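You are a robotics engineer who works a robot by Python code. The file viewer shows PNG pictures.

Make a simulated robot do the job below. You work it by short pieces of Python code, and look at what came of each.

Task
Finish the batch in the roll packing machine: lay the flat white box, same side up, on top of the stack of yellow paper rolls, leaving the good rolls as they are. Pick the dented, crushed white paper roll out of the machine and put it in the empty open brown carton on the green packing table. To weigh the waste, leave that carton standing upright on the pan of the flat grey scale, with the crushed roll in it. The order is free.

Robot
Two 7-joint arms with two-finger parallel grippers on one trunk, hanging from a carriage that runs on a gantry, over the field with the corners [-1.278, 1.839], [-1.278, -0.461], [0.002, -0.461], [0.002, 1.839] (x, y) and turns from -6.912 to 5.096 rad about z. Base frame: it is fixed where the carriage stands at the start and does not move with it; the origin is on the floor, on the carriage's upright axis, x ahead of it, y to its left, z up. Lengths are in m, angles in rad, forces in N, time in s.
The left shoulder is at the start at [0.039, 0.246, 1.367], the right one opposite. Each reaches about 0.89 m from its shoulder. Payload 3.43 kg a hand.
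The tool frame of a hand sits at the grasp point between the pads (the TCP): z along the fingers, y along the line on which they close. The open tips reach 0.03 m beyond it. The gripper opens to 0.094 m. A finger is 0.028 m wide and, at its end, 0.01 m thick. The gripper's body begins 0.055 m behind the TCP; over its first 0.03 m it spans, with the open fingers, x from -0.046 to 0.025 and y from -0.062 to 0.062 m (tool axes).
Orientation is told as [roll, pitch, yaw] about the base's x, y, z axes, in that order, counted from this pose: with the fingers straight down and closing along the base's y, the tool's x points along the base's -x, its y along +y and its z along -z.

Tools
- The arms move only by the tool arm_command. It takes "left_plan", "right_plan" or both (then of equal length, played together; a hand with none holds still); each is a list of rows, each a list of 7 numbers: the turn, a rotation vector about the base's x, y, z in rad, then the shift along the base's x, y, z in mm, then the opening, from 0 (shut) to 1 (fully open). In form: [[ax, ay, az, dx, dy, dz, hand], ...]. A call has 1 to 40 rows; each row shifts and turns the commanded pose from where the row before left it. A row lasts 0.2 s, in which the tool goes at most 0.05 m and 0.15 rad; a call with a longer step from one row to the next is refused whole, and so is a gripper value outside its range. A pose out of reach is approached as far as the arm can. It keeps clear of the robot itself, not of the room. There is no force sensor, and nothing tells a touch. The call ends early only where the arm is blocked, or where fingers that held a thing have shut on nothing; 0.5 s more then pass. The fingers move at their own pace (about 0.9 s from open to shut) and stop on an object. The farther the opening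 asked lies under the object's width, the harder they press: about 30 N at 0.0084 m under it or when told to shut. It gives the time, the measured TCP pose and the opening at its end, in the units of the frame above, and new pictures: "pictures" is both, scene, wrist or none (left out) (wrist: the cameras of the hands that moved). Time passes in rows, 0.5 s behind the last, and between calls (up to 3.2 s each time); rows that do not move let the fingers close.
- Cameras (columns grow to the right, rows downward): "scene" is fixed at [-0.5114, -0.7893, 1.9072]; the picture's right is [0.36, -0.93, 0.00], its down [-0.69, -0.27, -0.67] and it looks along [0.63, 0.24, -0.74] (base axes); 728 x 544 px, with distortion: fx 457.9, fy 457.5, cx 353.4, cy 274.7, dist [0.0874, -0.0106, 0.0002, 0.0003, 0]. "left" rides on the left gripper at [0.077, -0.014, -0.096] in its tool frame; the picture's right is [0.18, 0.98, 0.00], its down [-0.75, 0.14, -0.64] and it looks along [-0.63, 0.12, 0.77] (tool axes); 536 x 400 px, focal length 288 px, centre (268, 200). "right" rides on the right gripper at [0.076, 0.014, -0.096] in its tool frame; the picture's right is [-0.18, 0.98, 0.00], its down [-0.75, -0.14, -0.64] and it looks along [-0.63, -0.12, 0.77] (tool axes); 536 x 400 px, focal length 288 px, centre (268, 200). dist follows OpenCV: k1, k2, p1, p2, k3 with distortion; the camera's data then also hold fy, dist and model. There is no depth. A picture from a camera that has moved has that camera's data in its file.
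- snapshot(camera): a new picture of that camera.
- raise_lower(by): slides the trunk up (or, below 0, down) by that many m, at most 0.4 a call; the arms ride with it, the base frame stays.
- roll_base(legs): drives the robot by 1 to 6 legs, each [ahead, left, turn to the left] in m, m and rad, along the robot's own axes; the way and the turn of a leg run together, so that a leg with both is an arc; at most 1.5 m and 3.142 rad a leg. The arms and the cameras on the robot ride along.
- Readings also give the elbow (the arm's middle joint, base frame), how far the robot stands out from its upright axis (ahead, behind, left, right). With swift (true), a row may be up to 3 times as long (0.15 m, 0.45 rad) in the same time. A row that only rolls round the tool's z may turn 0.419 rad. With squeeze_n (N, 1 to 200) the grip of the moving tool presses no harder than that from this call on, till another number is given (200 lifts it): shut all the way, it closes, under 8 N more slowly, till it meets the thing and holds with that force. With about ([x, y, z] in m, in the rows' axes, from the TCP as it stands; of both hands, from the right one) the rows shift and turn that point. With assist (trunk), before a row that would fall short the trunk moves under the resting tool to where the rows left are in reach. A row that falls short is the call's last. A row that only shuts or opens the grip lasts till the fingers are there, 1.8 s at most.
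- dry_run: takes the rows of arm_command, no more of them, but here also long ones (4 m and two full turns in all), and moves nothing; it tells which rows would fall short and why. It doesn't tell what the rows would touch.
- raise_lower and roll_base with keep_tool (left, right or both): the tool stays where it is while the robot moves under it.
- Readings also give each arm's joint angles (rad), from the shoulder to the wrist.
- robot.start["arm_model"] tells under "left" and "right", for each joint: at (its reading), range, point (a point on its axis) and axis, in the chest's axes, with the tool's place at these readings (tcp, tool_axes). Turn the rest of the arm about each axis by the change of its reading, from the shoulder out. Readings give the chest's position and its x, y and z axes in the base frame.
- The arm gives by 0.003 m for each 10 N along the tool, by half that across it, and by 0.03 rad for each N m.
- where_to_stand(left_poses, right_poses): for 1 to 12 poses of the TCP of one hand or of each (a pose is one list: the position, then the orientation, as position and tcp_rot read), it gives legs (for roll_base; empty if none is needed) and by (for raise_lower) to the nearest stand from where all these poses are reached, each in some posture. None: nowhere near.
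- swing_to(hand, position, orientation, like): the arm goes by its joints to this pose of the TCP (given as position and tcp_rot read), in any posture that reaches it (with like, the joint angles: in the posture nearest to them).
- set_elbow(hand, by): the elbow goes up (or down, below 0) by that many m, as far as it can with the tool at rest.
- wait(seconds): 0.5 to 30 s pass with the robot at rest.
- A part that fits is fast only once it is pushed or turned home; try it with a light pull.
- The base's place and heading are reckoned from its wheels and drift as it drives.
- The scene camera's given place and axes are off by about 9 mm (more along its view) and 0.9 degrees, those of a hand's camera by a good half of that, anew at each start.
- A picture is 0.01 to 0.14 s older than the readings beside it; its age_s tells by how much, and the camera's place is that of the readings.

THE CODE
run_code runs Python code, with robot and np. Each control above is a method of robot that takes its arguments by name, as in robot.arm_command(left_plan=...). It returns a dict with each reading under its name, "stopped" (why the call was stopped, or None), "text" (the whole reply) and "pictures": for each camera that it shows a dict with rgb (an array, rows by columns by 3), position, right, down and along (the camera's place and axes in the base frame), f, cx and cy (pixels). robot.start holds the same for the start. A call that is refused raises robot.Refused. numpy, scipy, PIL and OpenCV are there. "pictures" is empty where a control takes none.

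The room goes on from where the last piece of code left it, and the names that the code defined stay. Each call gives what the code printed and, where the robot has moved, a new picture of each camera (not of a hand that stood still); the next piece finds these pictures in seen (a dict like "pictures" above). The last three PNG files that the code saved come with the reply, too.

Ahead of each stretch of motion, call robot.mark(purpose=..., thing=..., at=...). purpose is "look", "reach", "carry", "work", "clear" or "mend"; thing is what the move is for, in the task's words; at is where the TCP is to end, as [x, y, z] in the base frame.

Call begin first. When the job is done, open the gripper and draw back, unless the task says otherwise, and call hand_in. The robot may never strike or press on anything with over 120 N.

Request:
begin()

```text
The code runs in /workdir/runs/start0.
clock: 0.0
left_position: [0.5344, -0.0508, 1.2984]
left_tcp_rot: [0.001, 0.0, 0.0]
left_grip_width: 0.094
left_joint angles: [2.176, -0.19, -2.018, 0.997, -1.459, 0.798, 2.663]
left_elbow: [0.3166, 0.152, 1.5412]
right_position: [0.3658, -0.414, 1.2534]
right_tcp_rot: [0.001, 0.0, 0.001]
right_grip_width: 0.0941
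right_joint angles: [-0.143, 2.14, 0.286, 2.124, -1.342, 0.531, 2.311]
right_elbow: [0.0961, -0.5259, 1.5483]
trunk travel left (down, up): [-0.52, 0.261]
robot x, y, heading: [-0.0017, 0.0004, -0.005]
stands out: [0.589, 0.094, 0.313, 0.611]
chest position: [0.0001, 0.0003, 1.3666]
chest axes: [[1.0, 0.0, 0.0], [0.0, 1.0, 0.0], [0.0, 0.0, 1.0]]
at 0 s; pictures: scene, right, left
```

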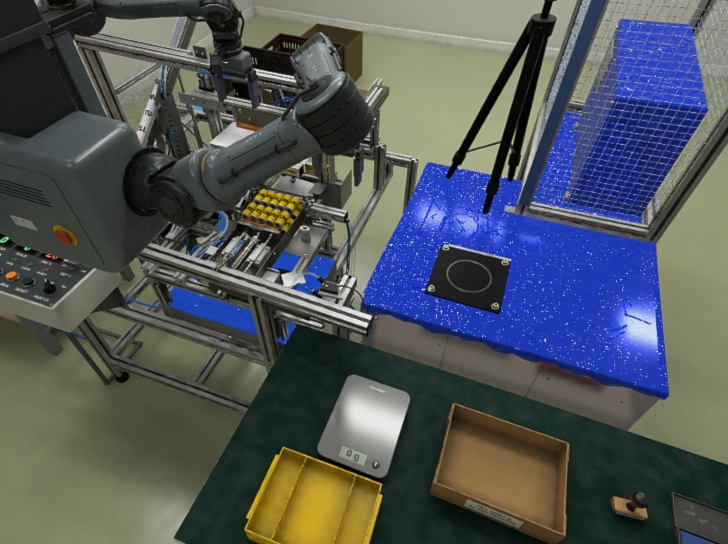

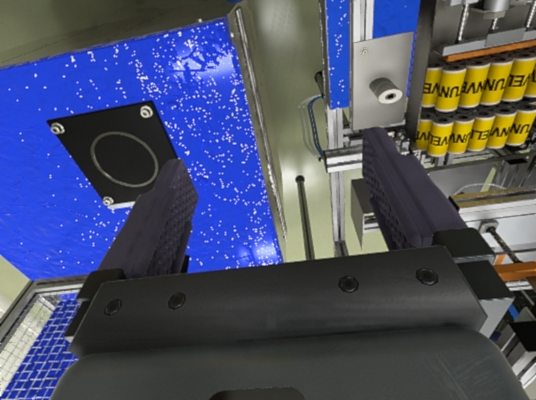

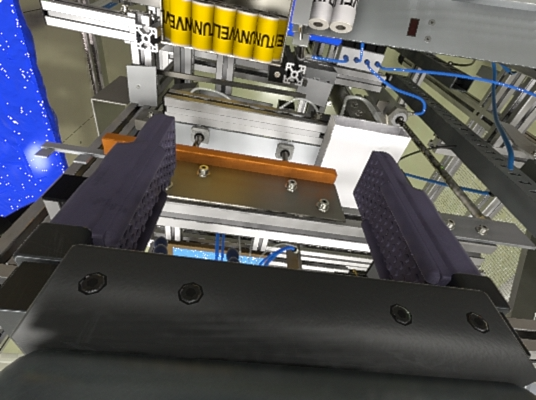

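```python
import numpy as np, cv2
from PIL import Image
S=robot.start
print(S.keys())
for k,p in S['pictures'].items():
    print(k,{a:(b if a!='rgb' else b.shape) for a,b in p.items()})
print(S['arm_model'])
def save(p,name,box=None,s=2):
    im=p['rgb'] if isinstance(p,dict) else p
    if box is not None:
        im=im[box[1]:box[3],box[0]:box[2]]
    im=cv2.resize(np.ascontiguousarray(im),None,fx=s,fy=s,interpolation=cv2.INTER_CUBIC)
    Image.fromarray(im).save(name)
P0=S['pictures']
save(P0['scene'],'a.png',(130,80,430,340),4)
save(P0['right'],'b.png',None,2.5)
save(P0['left'],'c.png',None,2.5)
```

```text
dict_keys(['stopped', 'text', 'clock', 'left_position', 'left_tcp_rot', 'left_grip_width', 'left_joint angles', 'left_elbow', 'right_position', 'right_tcp_rot', 'right_grip_width', 'right_joint angles', 'right_elbow', 'trunk travel left (down, up)', 'robot x, y, heading', 'stands out', 'chest position', 'chest axes', 'pictures', 'arm_model'])
scene {'position': array([-0.5114, -0.7893,  1.9072]), 'right': array([ 0.3594, -0.9332,  0.    ]), 'down': array([-0.6909, -0.2661, -0.6722]), 'along': array([ 0.6273,  0.2416, -0.7404]), 'f': 457.9, 'cx': 353.4, 'cy': 274.7, 'fy': 457.5, 'dist': array([ 0.0874, -0.0106,  0.0002,  0.0003,  0.    ]), 'model': 'radial', 'age_s': 0.025, 'rgb': (544, 728, 3)}
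right {'position': array([ 0.2911, -0.3999,  1.3497]), 'right': array([0.1842, 0.9829, 0.    ]), 'down': array([ 0.7542, -0.1414,  0.6412]), 'along': array([ 0.6302, -0.1181, -0.7674]), 'f': 287.7, 'cx': 268.0, 'cy': 200.0, 'age_s': 0.036, 'rgb': (400, 536, 3)}
left {'position': array([ 0.4573, -0.0638,  1.3952]), 'right': array([-1.828e-01,  9.831e-01, -5.000e-04]), 'down': array([0.753 , 0.1403, 0.6429]), 'along': array([ 0.6321,  0.1171, -0.766 ]), 'f': 287.7, 'cx': 268.0, 'cy': 200.0, 'age_s': 0.027, 'rgb': (400, 536, 3)}
{'left': {'at': [2.17695, -0.19042, -2.01812, 0.99676, -1.45997, 0.79727, 2.66355], 'range': [[-1.15192, 2.96706], [-0.40143, 2.56563], [-2.56563, 2.56563], [0.03491, 2.51327], [-1.46608, 1.46608], [-2.00713, 2.00713], [-3.00197, 3.00197]], 'point': [[0.04, 0.1732, 0.0], [0.04, 0.2462, 0.0], [0.122, 0.2269, 0.0569], [0.3167, 0.1544, 0.1754], [0.4854, -0.0751, 0.1761], [0.5351, -0.0494, 0.1216], [0.5351, -0.0494, 0.0666]], 'axis': [[0.0, -1.0, 0.0], [-0.5698, 0.0, 0.8218], [-0.807, 0.1893, -0.5595], [0.581, 0.4248, -0.6943], [-0.6199, -0.3217, -0.7157], [-0.4599, 0.888, -0.0008], [-0.0006, 0.0006, 1.0]], 'slides': [False, False, False, False, False, False, False], 'tcp': [0.5352, -0.0495, -0.0684], 'tool_axes': [[-1.0, 0.0002, -0.0006], [0.0002, 1.0, -0.0006], [0.0006, -0.0006, -1.0]]}, 'right': {'at': [-0.14259, 2.14012, 0.28693, 2.12354, -1.34268, 0.53093, 2.31064], 'range': [[-1.15192, 2.96706], [-0.40143, 2.56563], [-2.56563, 2.56563], [0.03491, 2.51327], [-1.46608, 1.46608], [-2.00713, 2.00713], [-3.00197, 3.00197]], 'point': [[0.04, -0.1732, 0.0], [0.04, -0.2462, 0.0], [0.0478, -0.3318, 0.0543], [0.0967, -0.5268, 0.1839], [0.3403, -0.3848, 0.1445], [0.367, -0.414, 0.0771], [0.367, -0.414, 0.0221]], 'axis': [[0.0, -1.0, 0.0], [-0.9899, 0.0, 0.1421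], [0.0766, -0.8423, 0.5336], [-0.1654, 0.517, 0.8398], [0.5814, -0.6367, 0.5065], [0.7385, 0.6742, -0.0002], [0.0, -0.0003, -1.0]], 'slides': [False, False, False, False, False, False, False], 'tcp': [0.367, -0.4141, -0.1129], 'tool_axes': [[-1.0, -0.0001, 0.0], [-0.0001, 1.0, -0.0003], [0.0, -0.0003, -1.0]]}}
at 0 s; pictures: a.png, b.png, c.png
```

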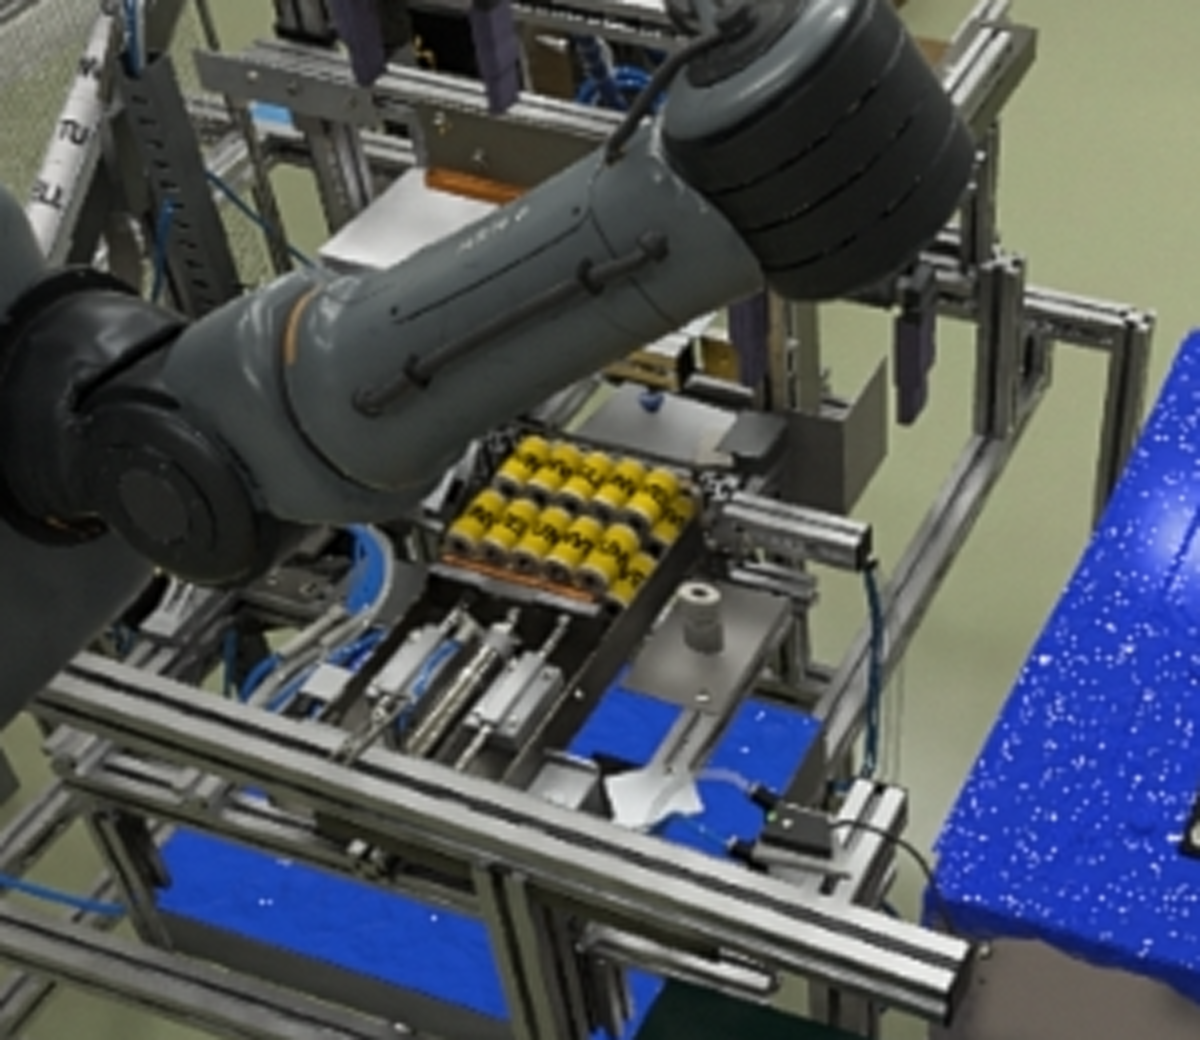

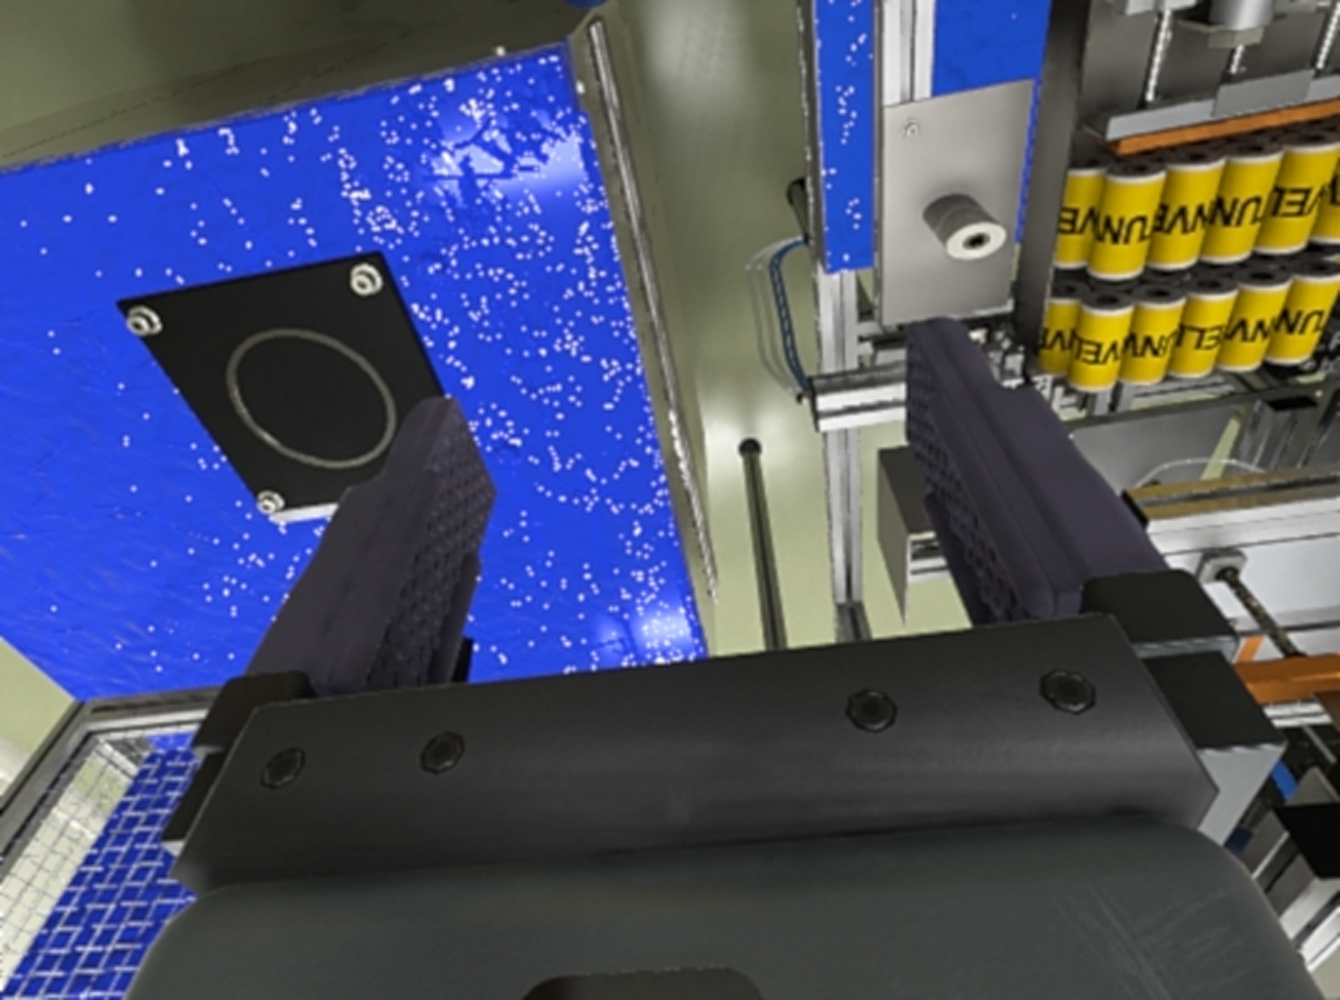

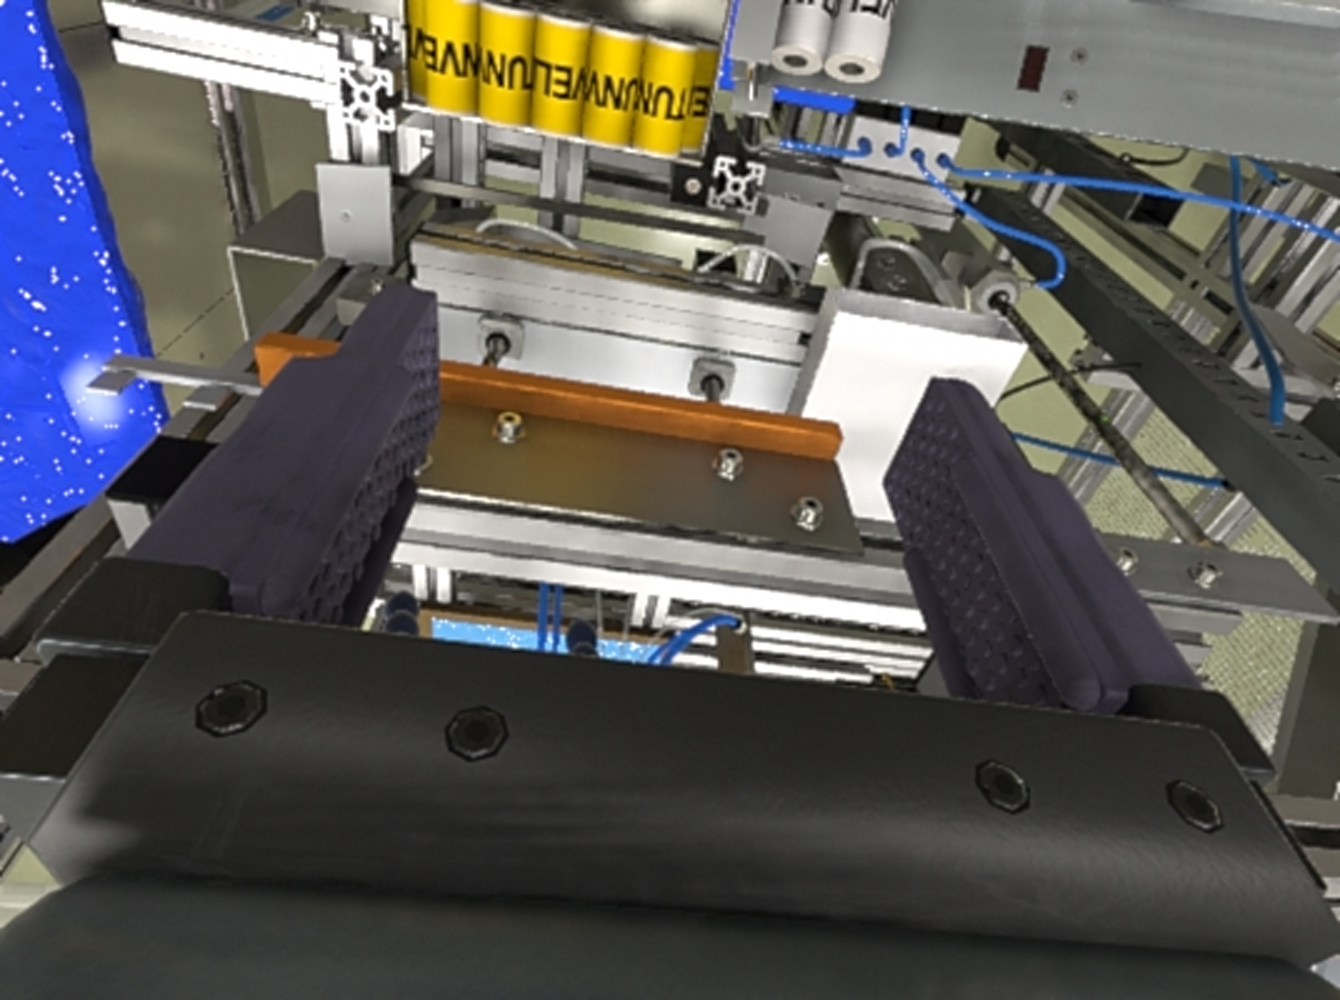

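```python
save(P0['scene'],'a.png',(260,200,360,310),10)
save(P0['right'],'b.png',(340,20,440,140),9)
save(P0['left'],'c.png',(280,70,440,240),7)
```

```text
at 0 s; pictures: a.png, b.png, c.png
```

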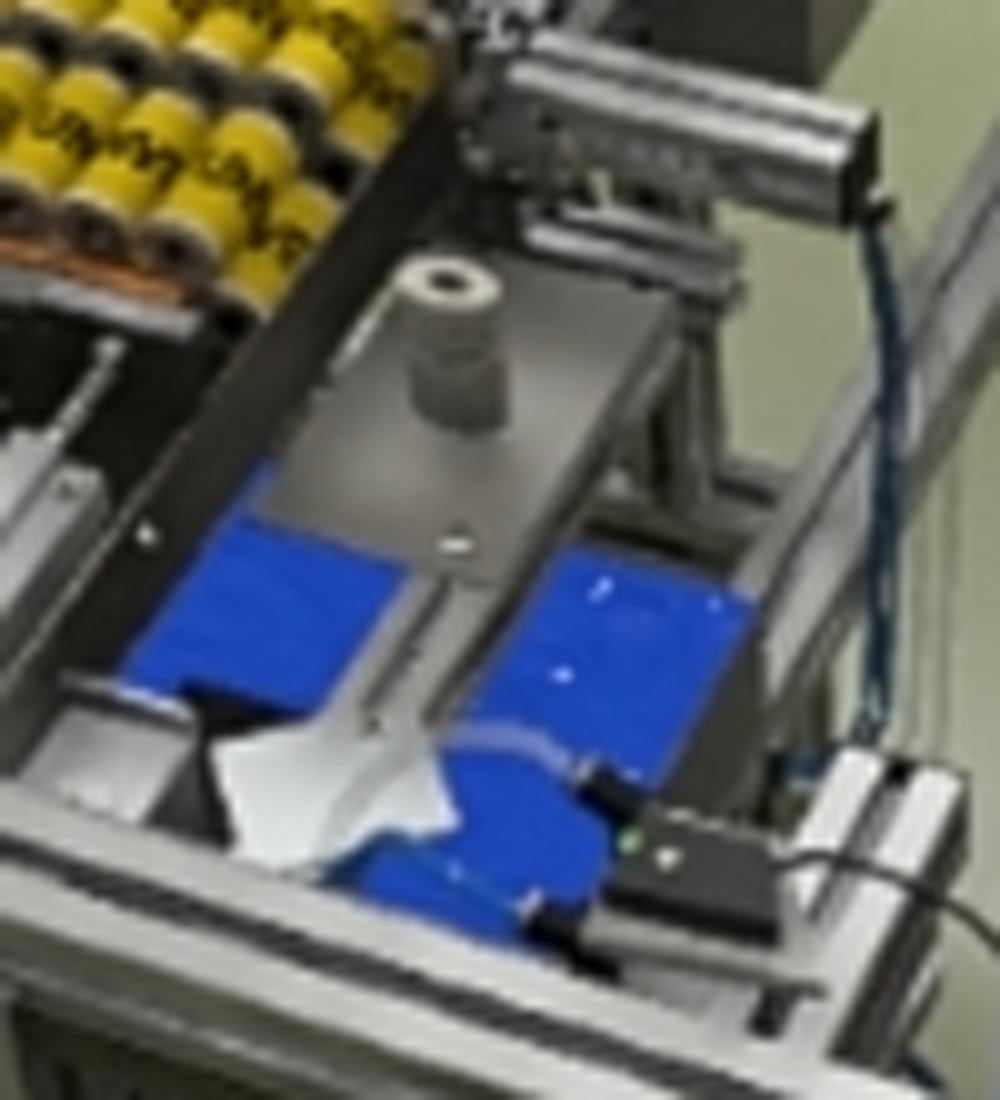

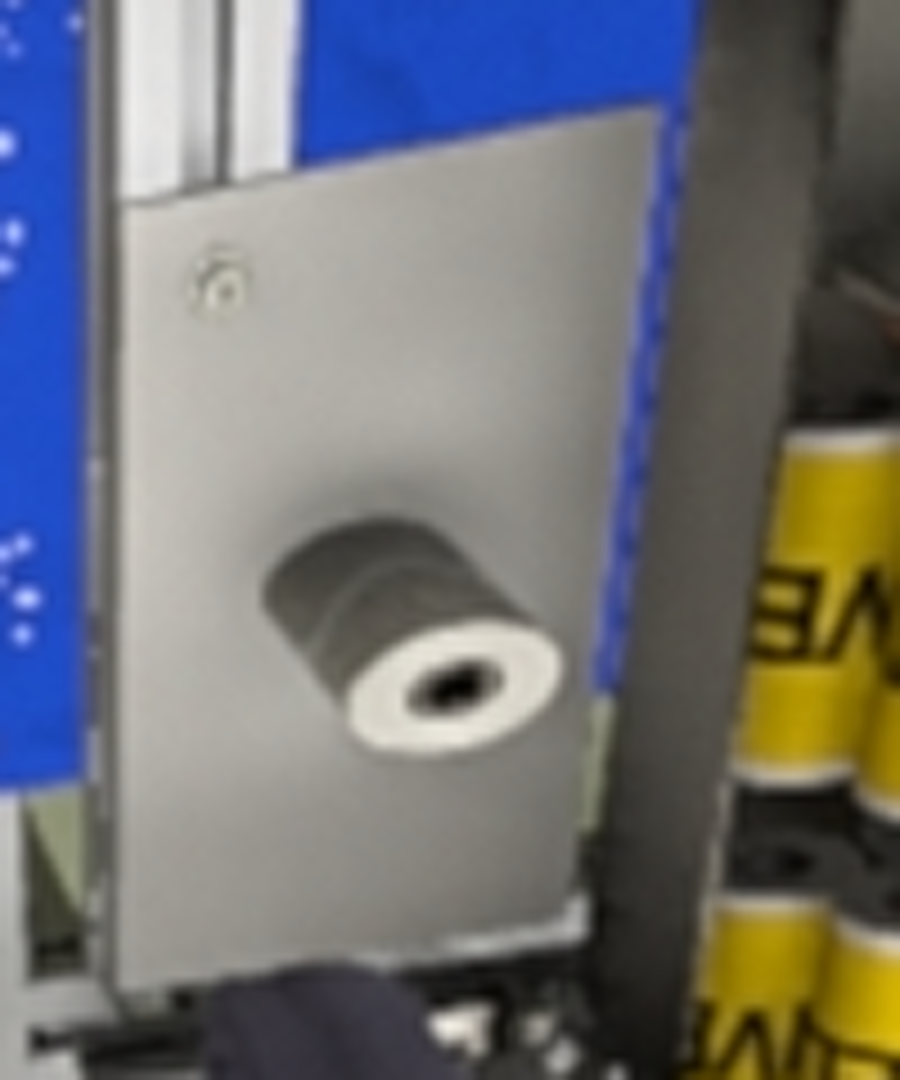

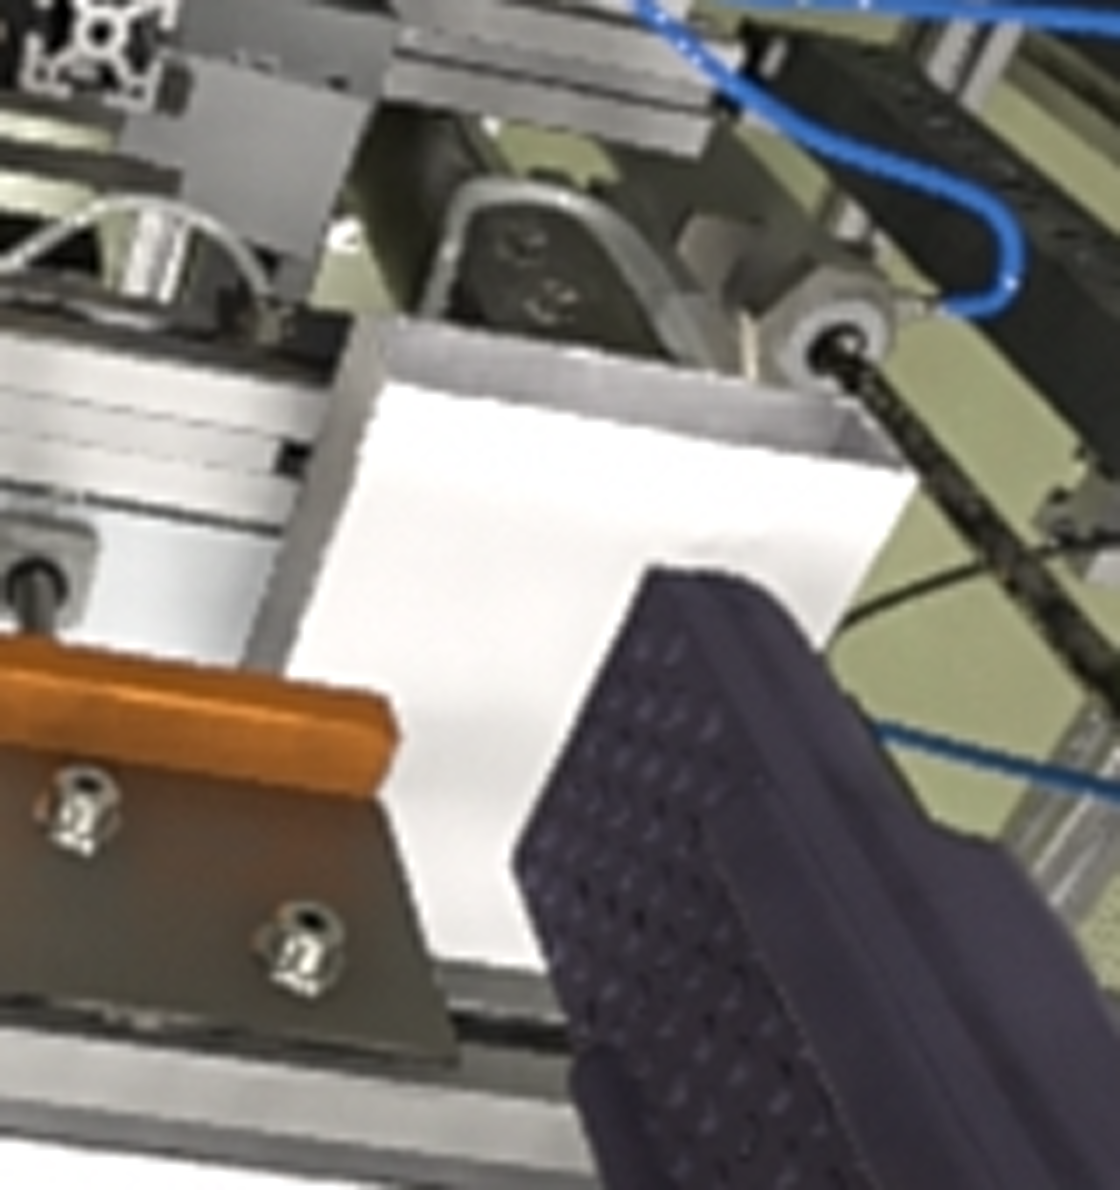

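```python
save(P0['scene'],'a.png',(230,330,728,544),3)
save(P0['scene'],'b.png',(0,0,380,300),3.5)
save(P0['scene'],'c.png',(170,60,300,190),9)
```

```text
at 0 s; pictures: a.png, b.png, c.png
```

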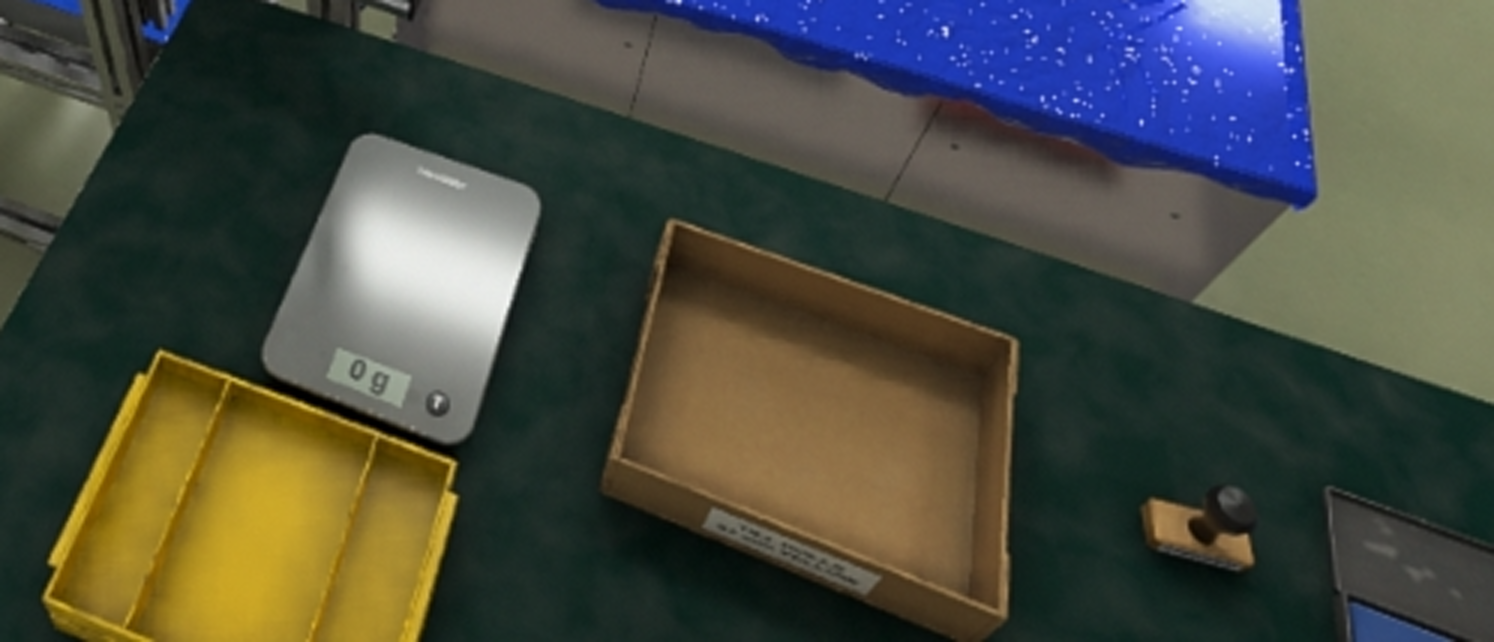

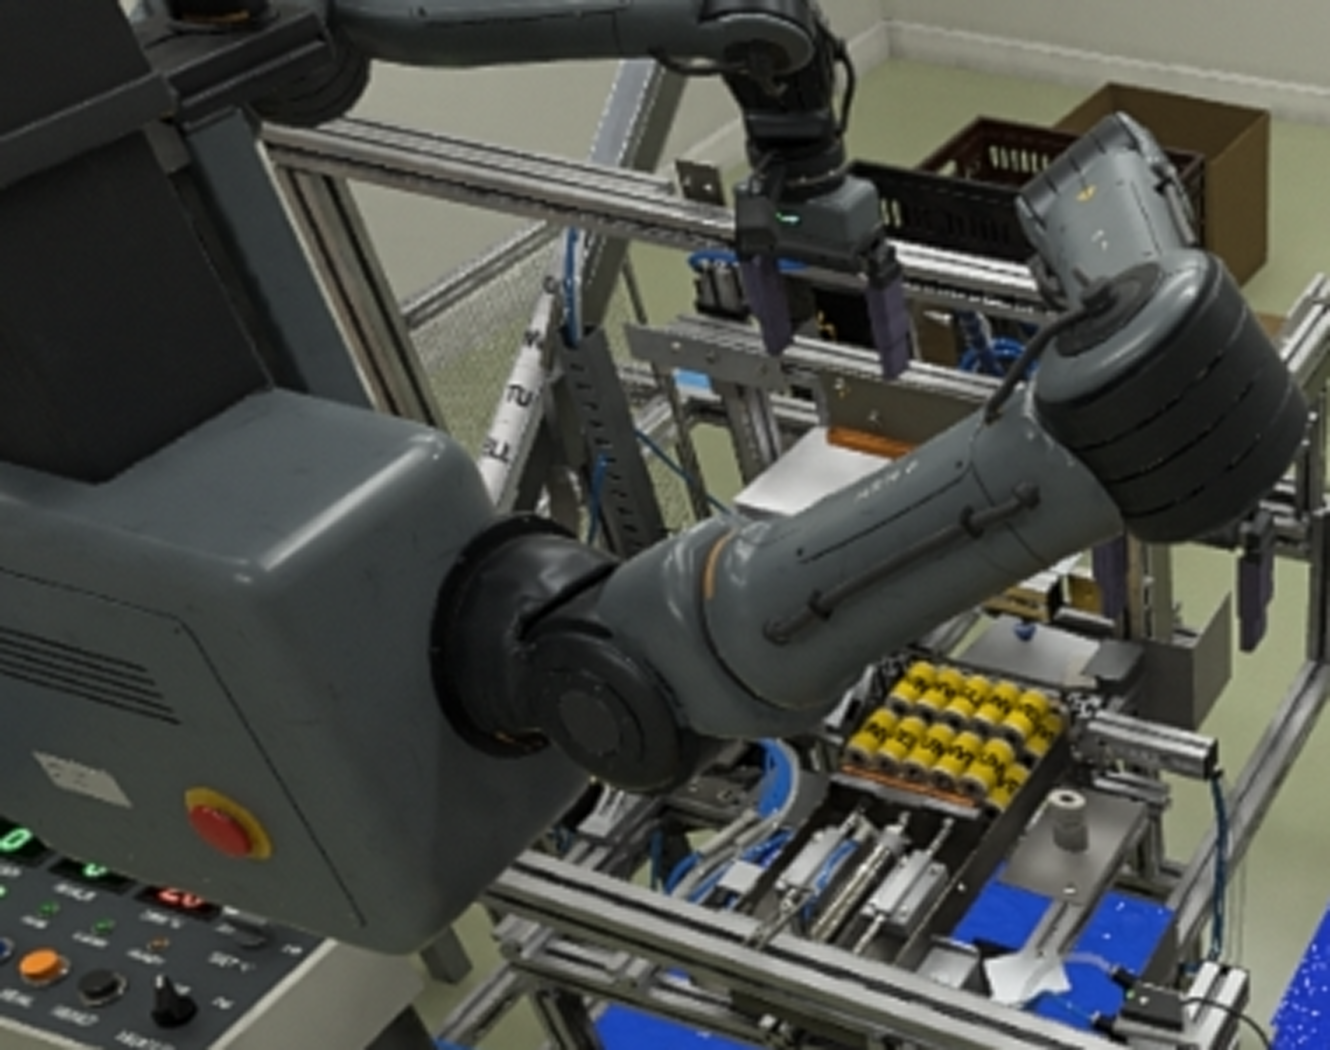

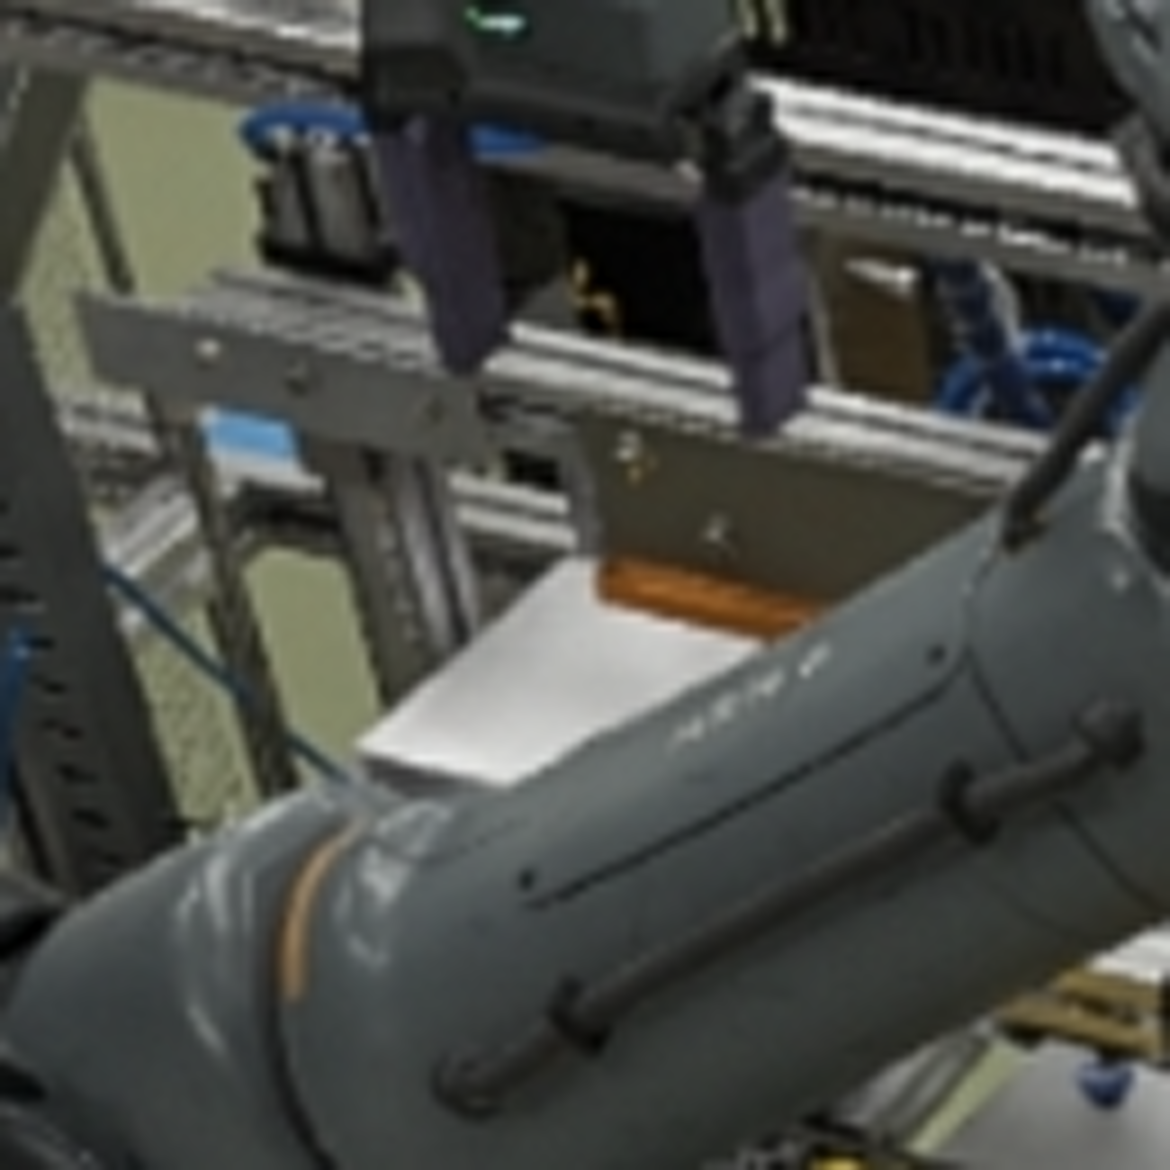

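```python
def ray(p,u,v):
    fx=p['f']; fy=p.get('fy',fx)
    if 'dist' in p and p['dist'] is not None:
        K=np.array([[fx,0,p['cx']],[0,fy,p['cy']],[0,0,1.]])
        x,y=cv2.undistortPoints(np.array([[[u,v]]],float),K,np.array(p['dist'],float))[0,0]
    else:
        x=(u-p['cx'])/fx; y=(v-p['cy'])/fy
    d=np.array(p['along'])+x*np.array(p['right'])+y*np.array(p['down'])
    return np.array(p['position'],float), d/np.linalg.norm(d)
def proj(p,X):
    X=np.atleast_2d(np.array(X,float))-np.array(p['position'])
    c=np.stack([X@p['right'],X@p['down'],X@p['along']],1)
    fx=p['f']; fy=p.get('fy',fx)
    K=np.array([[fx,0,p['cx']],[0,fy,p['cy']],[0,0,1.]])
    d=np.array(p['dist'],float) if 'dist' in p else np.zeros(5)
    return cv2.projectPoints(c,np.zeros(3),np.zeros(3),K,d)[0][:,0,:]
def tri(*obs):
    A=np.zeros((3,3));b=np.zeros(3);rs=[]
    for p,u,v in obs:
        o,d=ray(p,u,v);M=np.eye(3)-np.outer(d,d);A+=M;b+=M@o;rs.append((o,M))
    X=np.linalg.solve(A,b)
    return X.round(4),[round(float(np.linalg.norm(M@(X-o))),4) for o,M in rs]
def onz(p,u,v,z):
    o,d=ray(p,u,v);return (o+d*(z-o[2])/d[2]).round(4)
sc,r0,l0=P0['scene'],P0['right'],P0['left']
def cr(box,s,x,y): return (box[0]+(x+.5)/s-.5, box[1]+(y+.5)/s-.5)
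print('roll top',tri((sc,*cr((260,200),10,449,282)),(r0,*cr((340,20),9,455,688))))
print('plate screw',tri((sc,*cr((260,200),10,456,541)),(r0,*cr((340,20),9,222,288))))
print('plate corner',tri((sc,*cr((260,200),10,250,510)),(r0,*cr((340,20),9,660,105))))
print('box near-left top',tri((sc,*cr((170,60),9,356,748)),(l0,*cr((280,70),7,917,473))))
print('orange end',tri((sc,*cr((170,60),9,600,562)),(l0,*cr((280,70),7,385,795))))
print('bolt',tri((sc,*cr((170,60),9,630,445)),(l0,*cr((280,70),7,300,945))))
print('bolt2',tri((sc,*cr((170,60),9,715,530)),(l0,*cr((280,70),7,78,808))))
save(l0,'a.png',(140,0,380,100),6)
save(r0,'b.png',(400,30,536,180),8)
save(sc,'c.png',(230,175,320,245),12)
```

```text
roll top (array([ 0.4921, -0.2335,  0.8864]), [0.0041, 0.0041])
plate screw (array([ 0.4323, -0.2607,  0.831 ]), [0.0055, 0.0055])
plate corner (array([ 0.4174, -0.1895,  0.8333]), [0.0026, 0.0026])
box near-left top (array([0.6004, 0.1564, 1.0498]), [0.0017, 0.0017])
orange end (array([0.6317, 0.0494, 1.1331]), [0.005, 0.005])
bolt (array([0.6226, 0.0223, 1.1868]), [0.0032, 0.0032])
bolt2 (array([ 0.6214, -0.0071,  1.1633]), [0.004, 0.004])
at 0 s; pictures: a.png, b.png, c.png
```

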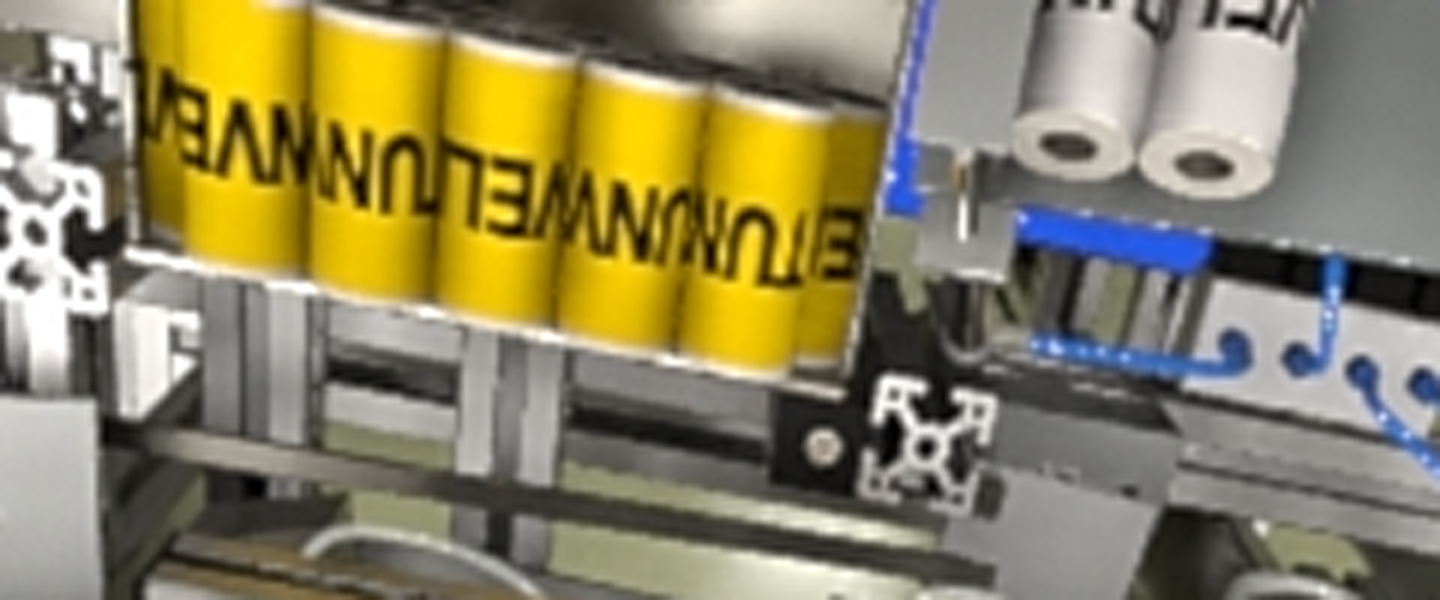

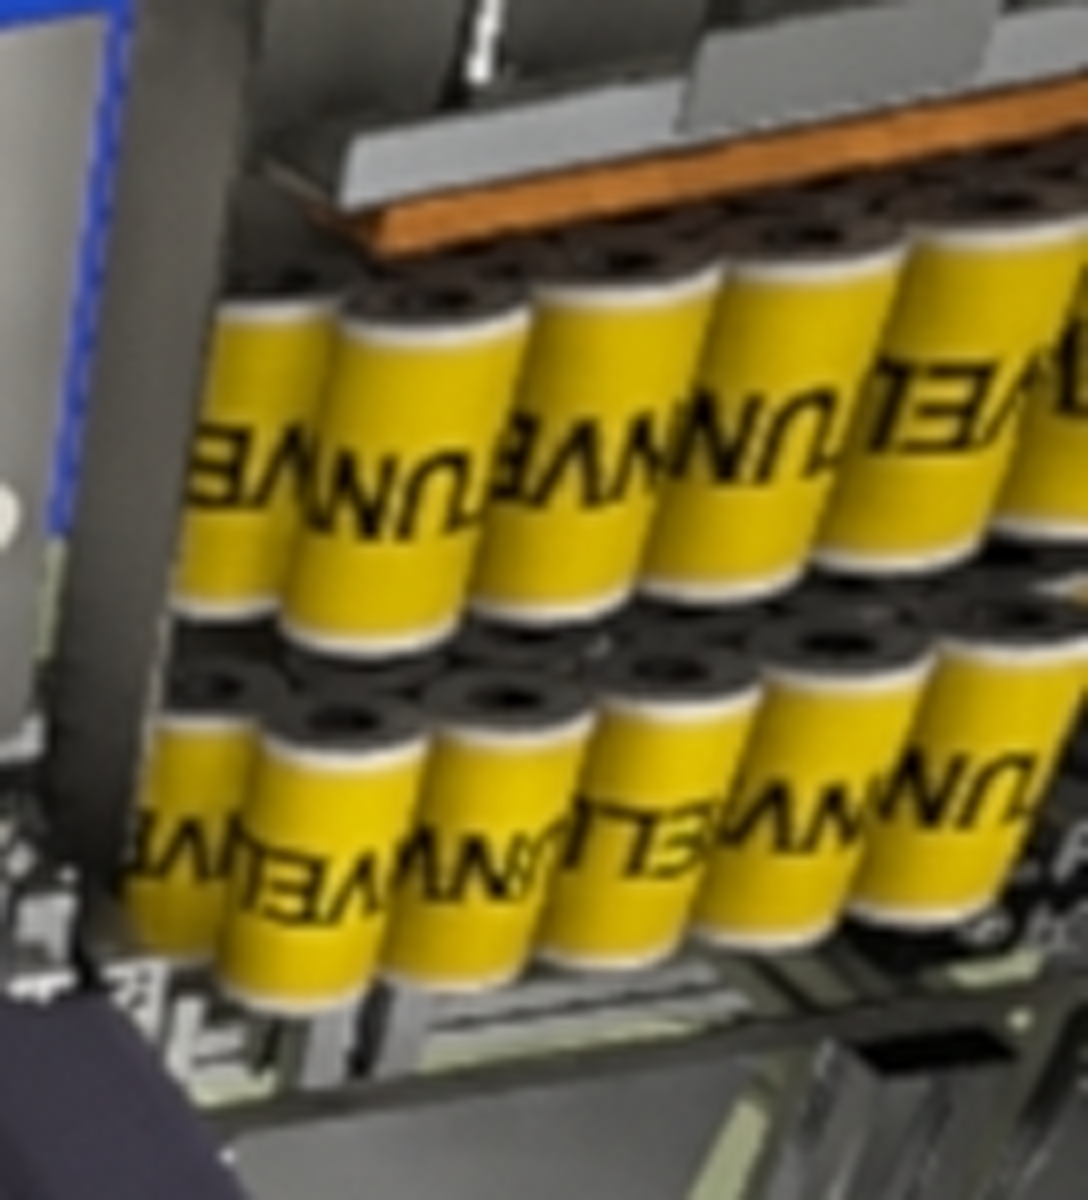

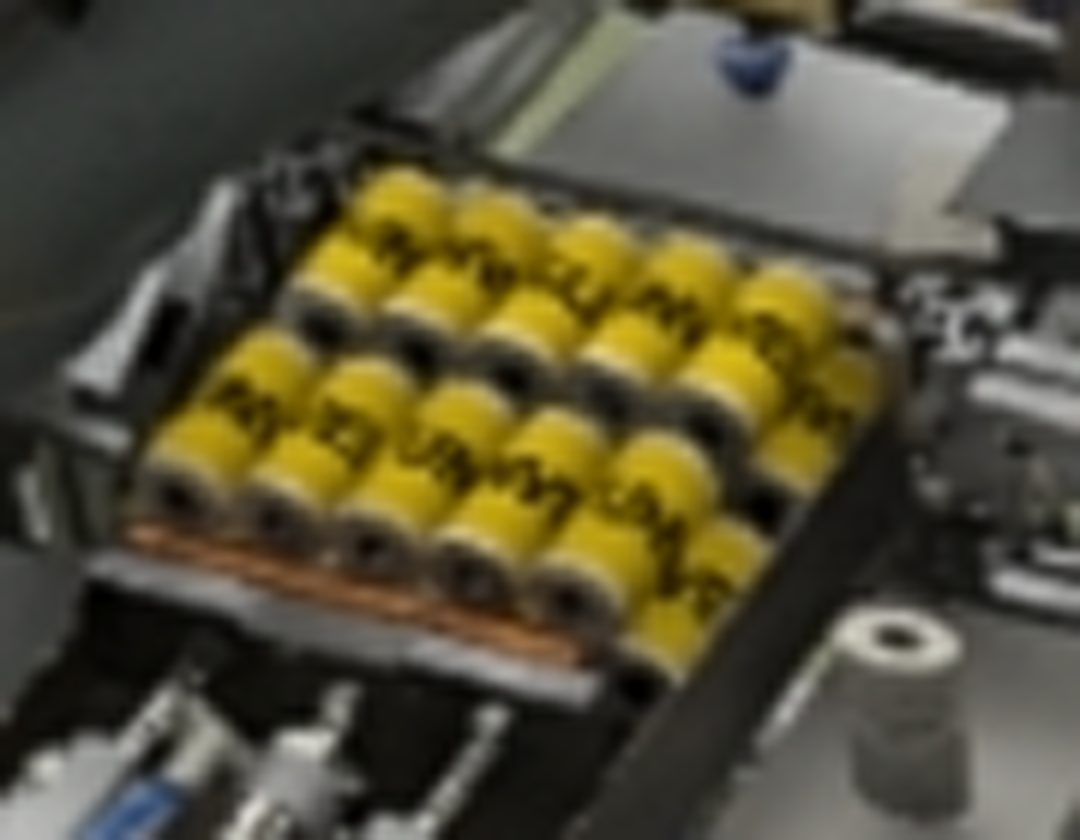

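```python
R=[(435,298),(628,260),(808,235),(1003,200),(345,718),(505,697),(668,668),(835,642),(1015,615)]
Sx=[(572,603),(468,575),(372,550),(270,522),(705,432),(608,405),(510,378),(418,352),(320,328)]
for a,b in zip(R,Sx): print(tri((r0,*cr((400,30),8,*a)),(sc,*cr((230,175),12,*b))))
for z in (1.04,1.05,1.06):
  print(z,[onz(l0,*cr((280,70),7,*q),z) for q in [(917,473),(383,381),(287,675),(425,960),(545,972),(830,645)]])
  print(z,[onz(sc,*cr((170,60),9,*q),z) for q in [(356,748),(560,560),(505,785)]])
print('roll far ends left cam',[onz(l0,*cr((140,0),6,*q),0.9) for q in [(240,270),(370,300),(495,325),(620,350),(735,375)]])
print('roll near ends left cam',[onz(l0,*cr((140,0),6,*q),0.9) for q in [(380,15),(515,42),(645,70),(775,95)]])
save(l0,'a.png',(280,100,536,270),5.5)
save(l0,'b.png',(80,60,340,270),5.5)
save(r0,'c.png',(400,150,536,320),7)
```

```text
(array([ 0.4617, -0.1483,  0.8962]), [0.0029, 0.0029])
(array([ 0.4614, -0.1158,  0.8963]), [0.0022, 0.0022])
(array([ 0.4641, -0.0833,  0.8932]), [0.0016, 0.0016])
(array([ 0.4643, -0.0508,  0.8933]), [0.0012, 0.0012])
(array([ 0.551 , -0.1431,  0.886 ]), [0.0027, 0.0027])
(array([ 0.5538, -0.1098,  0.8837]), [0.0022, 0.0022])
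(array([ 0.5528, -0.0787,  0.885 ]), [0.002, 0.002])
(array([ 0.5518, -0.0488,  0.8871]), [0.001, 0.001])
(array([ 0.5519, -0.0158,  0.8871]), [0.0001, 0.0001])
1.04 [array([0.605 , 0.1609, 1.04  ]), array([0.6057, 0.0525, 1.04  ]), array([0.6723, 0.0544, 1.04  ]), array([0.7428, 0.1099, 1.04  ]), array([0.7412, 0.1391, 1.04  ]), array([0.6446, 0.1627, 1.04  ])]
1.04 [array([0.6131, 0.1693, 1.04  ]), array([0.7599, 0.1691, 1.04  ]), array([0.6126, 0.105 , 1.04  ])]
1.05 [array([0.6008, 0.1546, 1.05  ]), array([0.6015, 0.0493, 1.05  ]), array([0.6663, 0.0511, 1.05  ]), array([0.7348, 0.105 , 1.05  ]), array([0.7332, 0.1333, 1.05  ]), array([0.6393, 0.1563, 1.05  ])]
1.05 [array([0.6001, 0.1582, 1.05  ]), array([0.7452, 0.158 , 1.05  ]), array([0.5996, 0.0947, 1.05  ])]
1.06 [array([0.5967, 0.1483, 1.06  ]), array([0.5974, 0.046 , 1.06  ]), array([0.6602, 0.0477, 1.06  ]), array([0.7267, 0.1001, 1.06  ]), array([0.7252, 0.1276, 1.06  ]), array([0.6341, 0.1499, 1.06  ])]
1.06 [array([0.5872, 0.1472, 1.06  ]), array([0.7306, 0.147 , 1.06  ]), array([0.5866, 0.0844, 1.06  ])]
roll far ends left cam [array([ 0.5825, -0.1798,  0.9   ]), array([ 0.5835, -0.1466,  0.9   ]), array([ 0.5835, -0.1142,  0.9   ]), array([ 0.5835, -0.0811,  0.9   ]), array([ 0.584 , -0.0501,  0.9   ])]
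roll near ends left cam [array([ 0.521 , -0.1465,  0.9   ]), array([ 0.5205, -0.1145,  0.9   ]), array([ 0.5204, -0.0832,  0.9   ]), array([ 0.5197, -0.0513,  0.9   ])]
at 0 s; pictures: a.png, b.png, c.png
```

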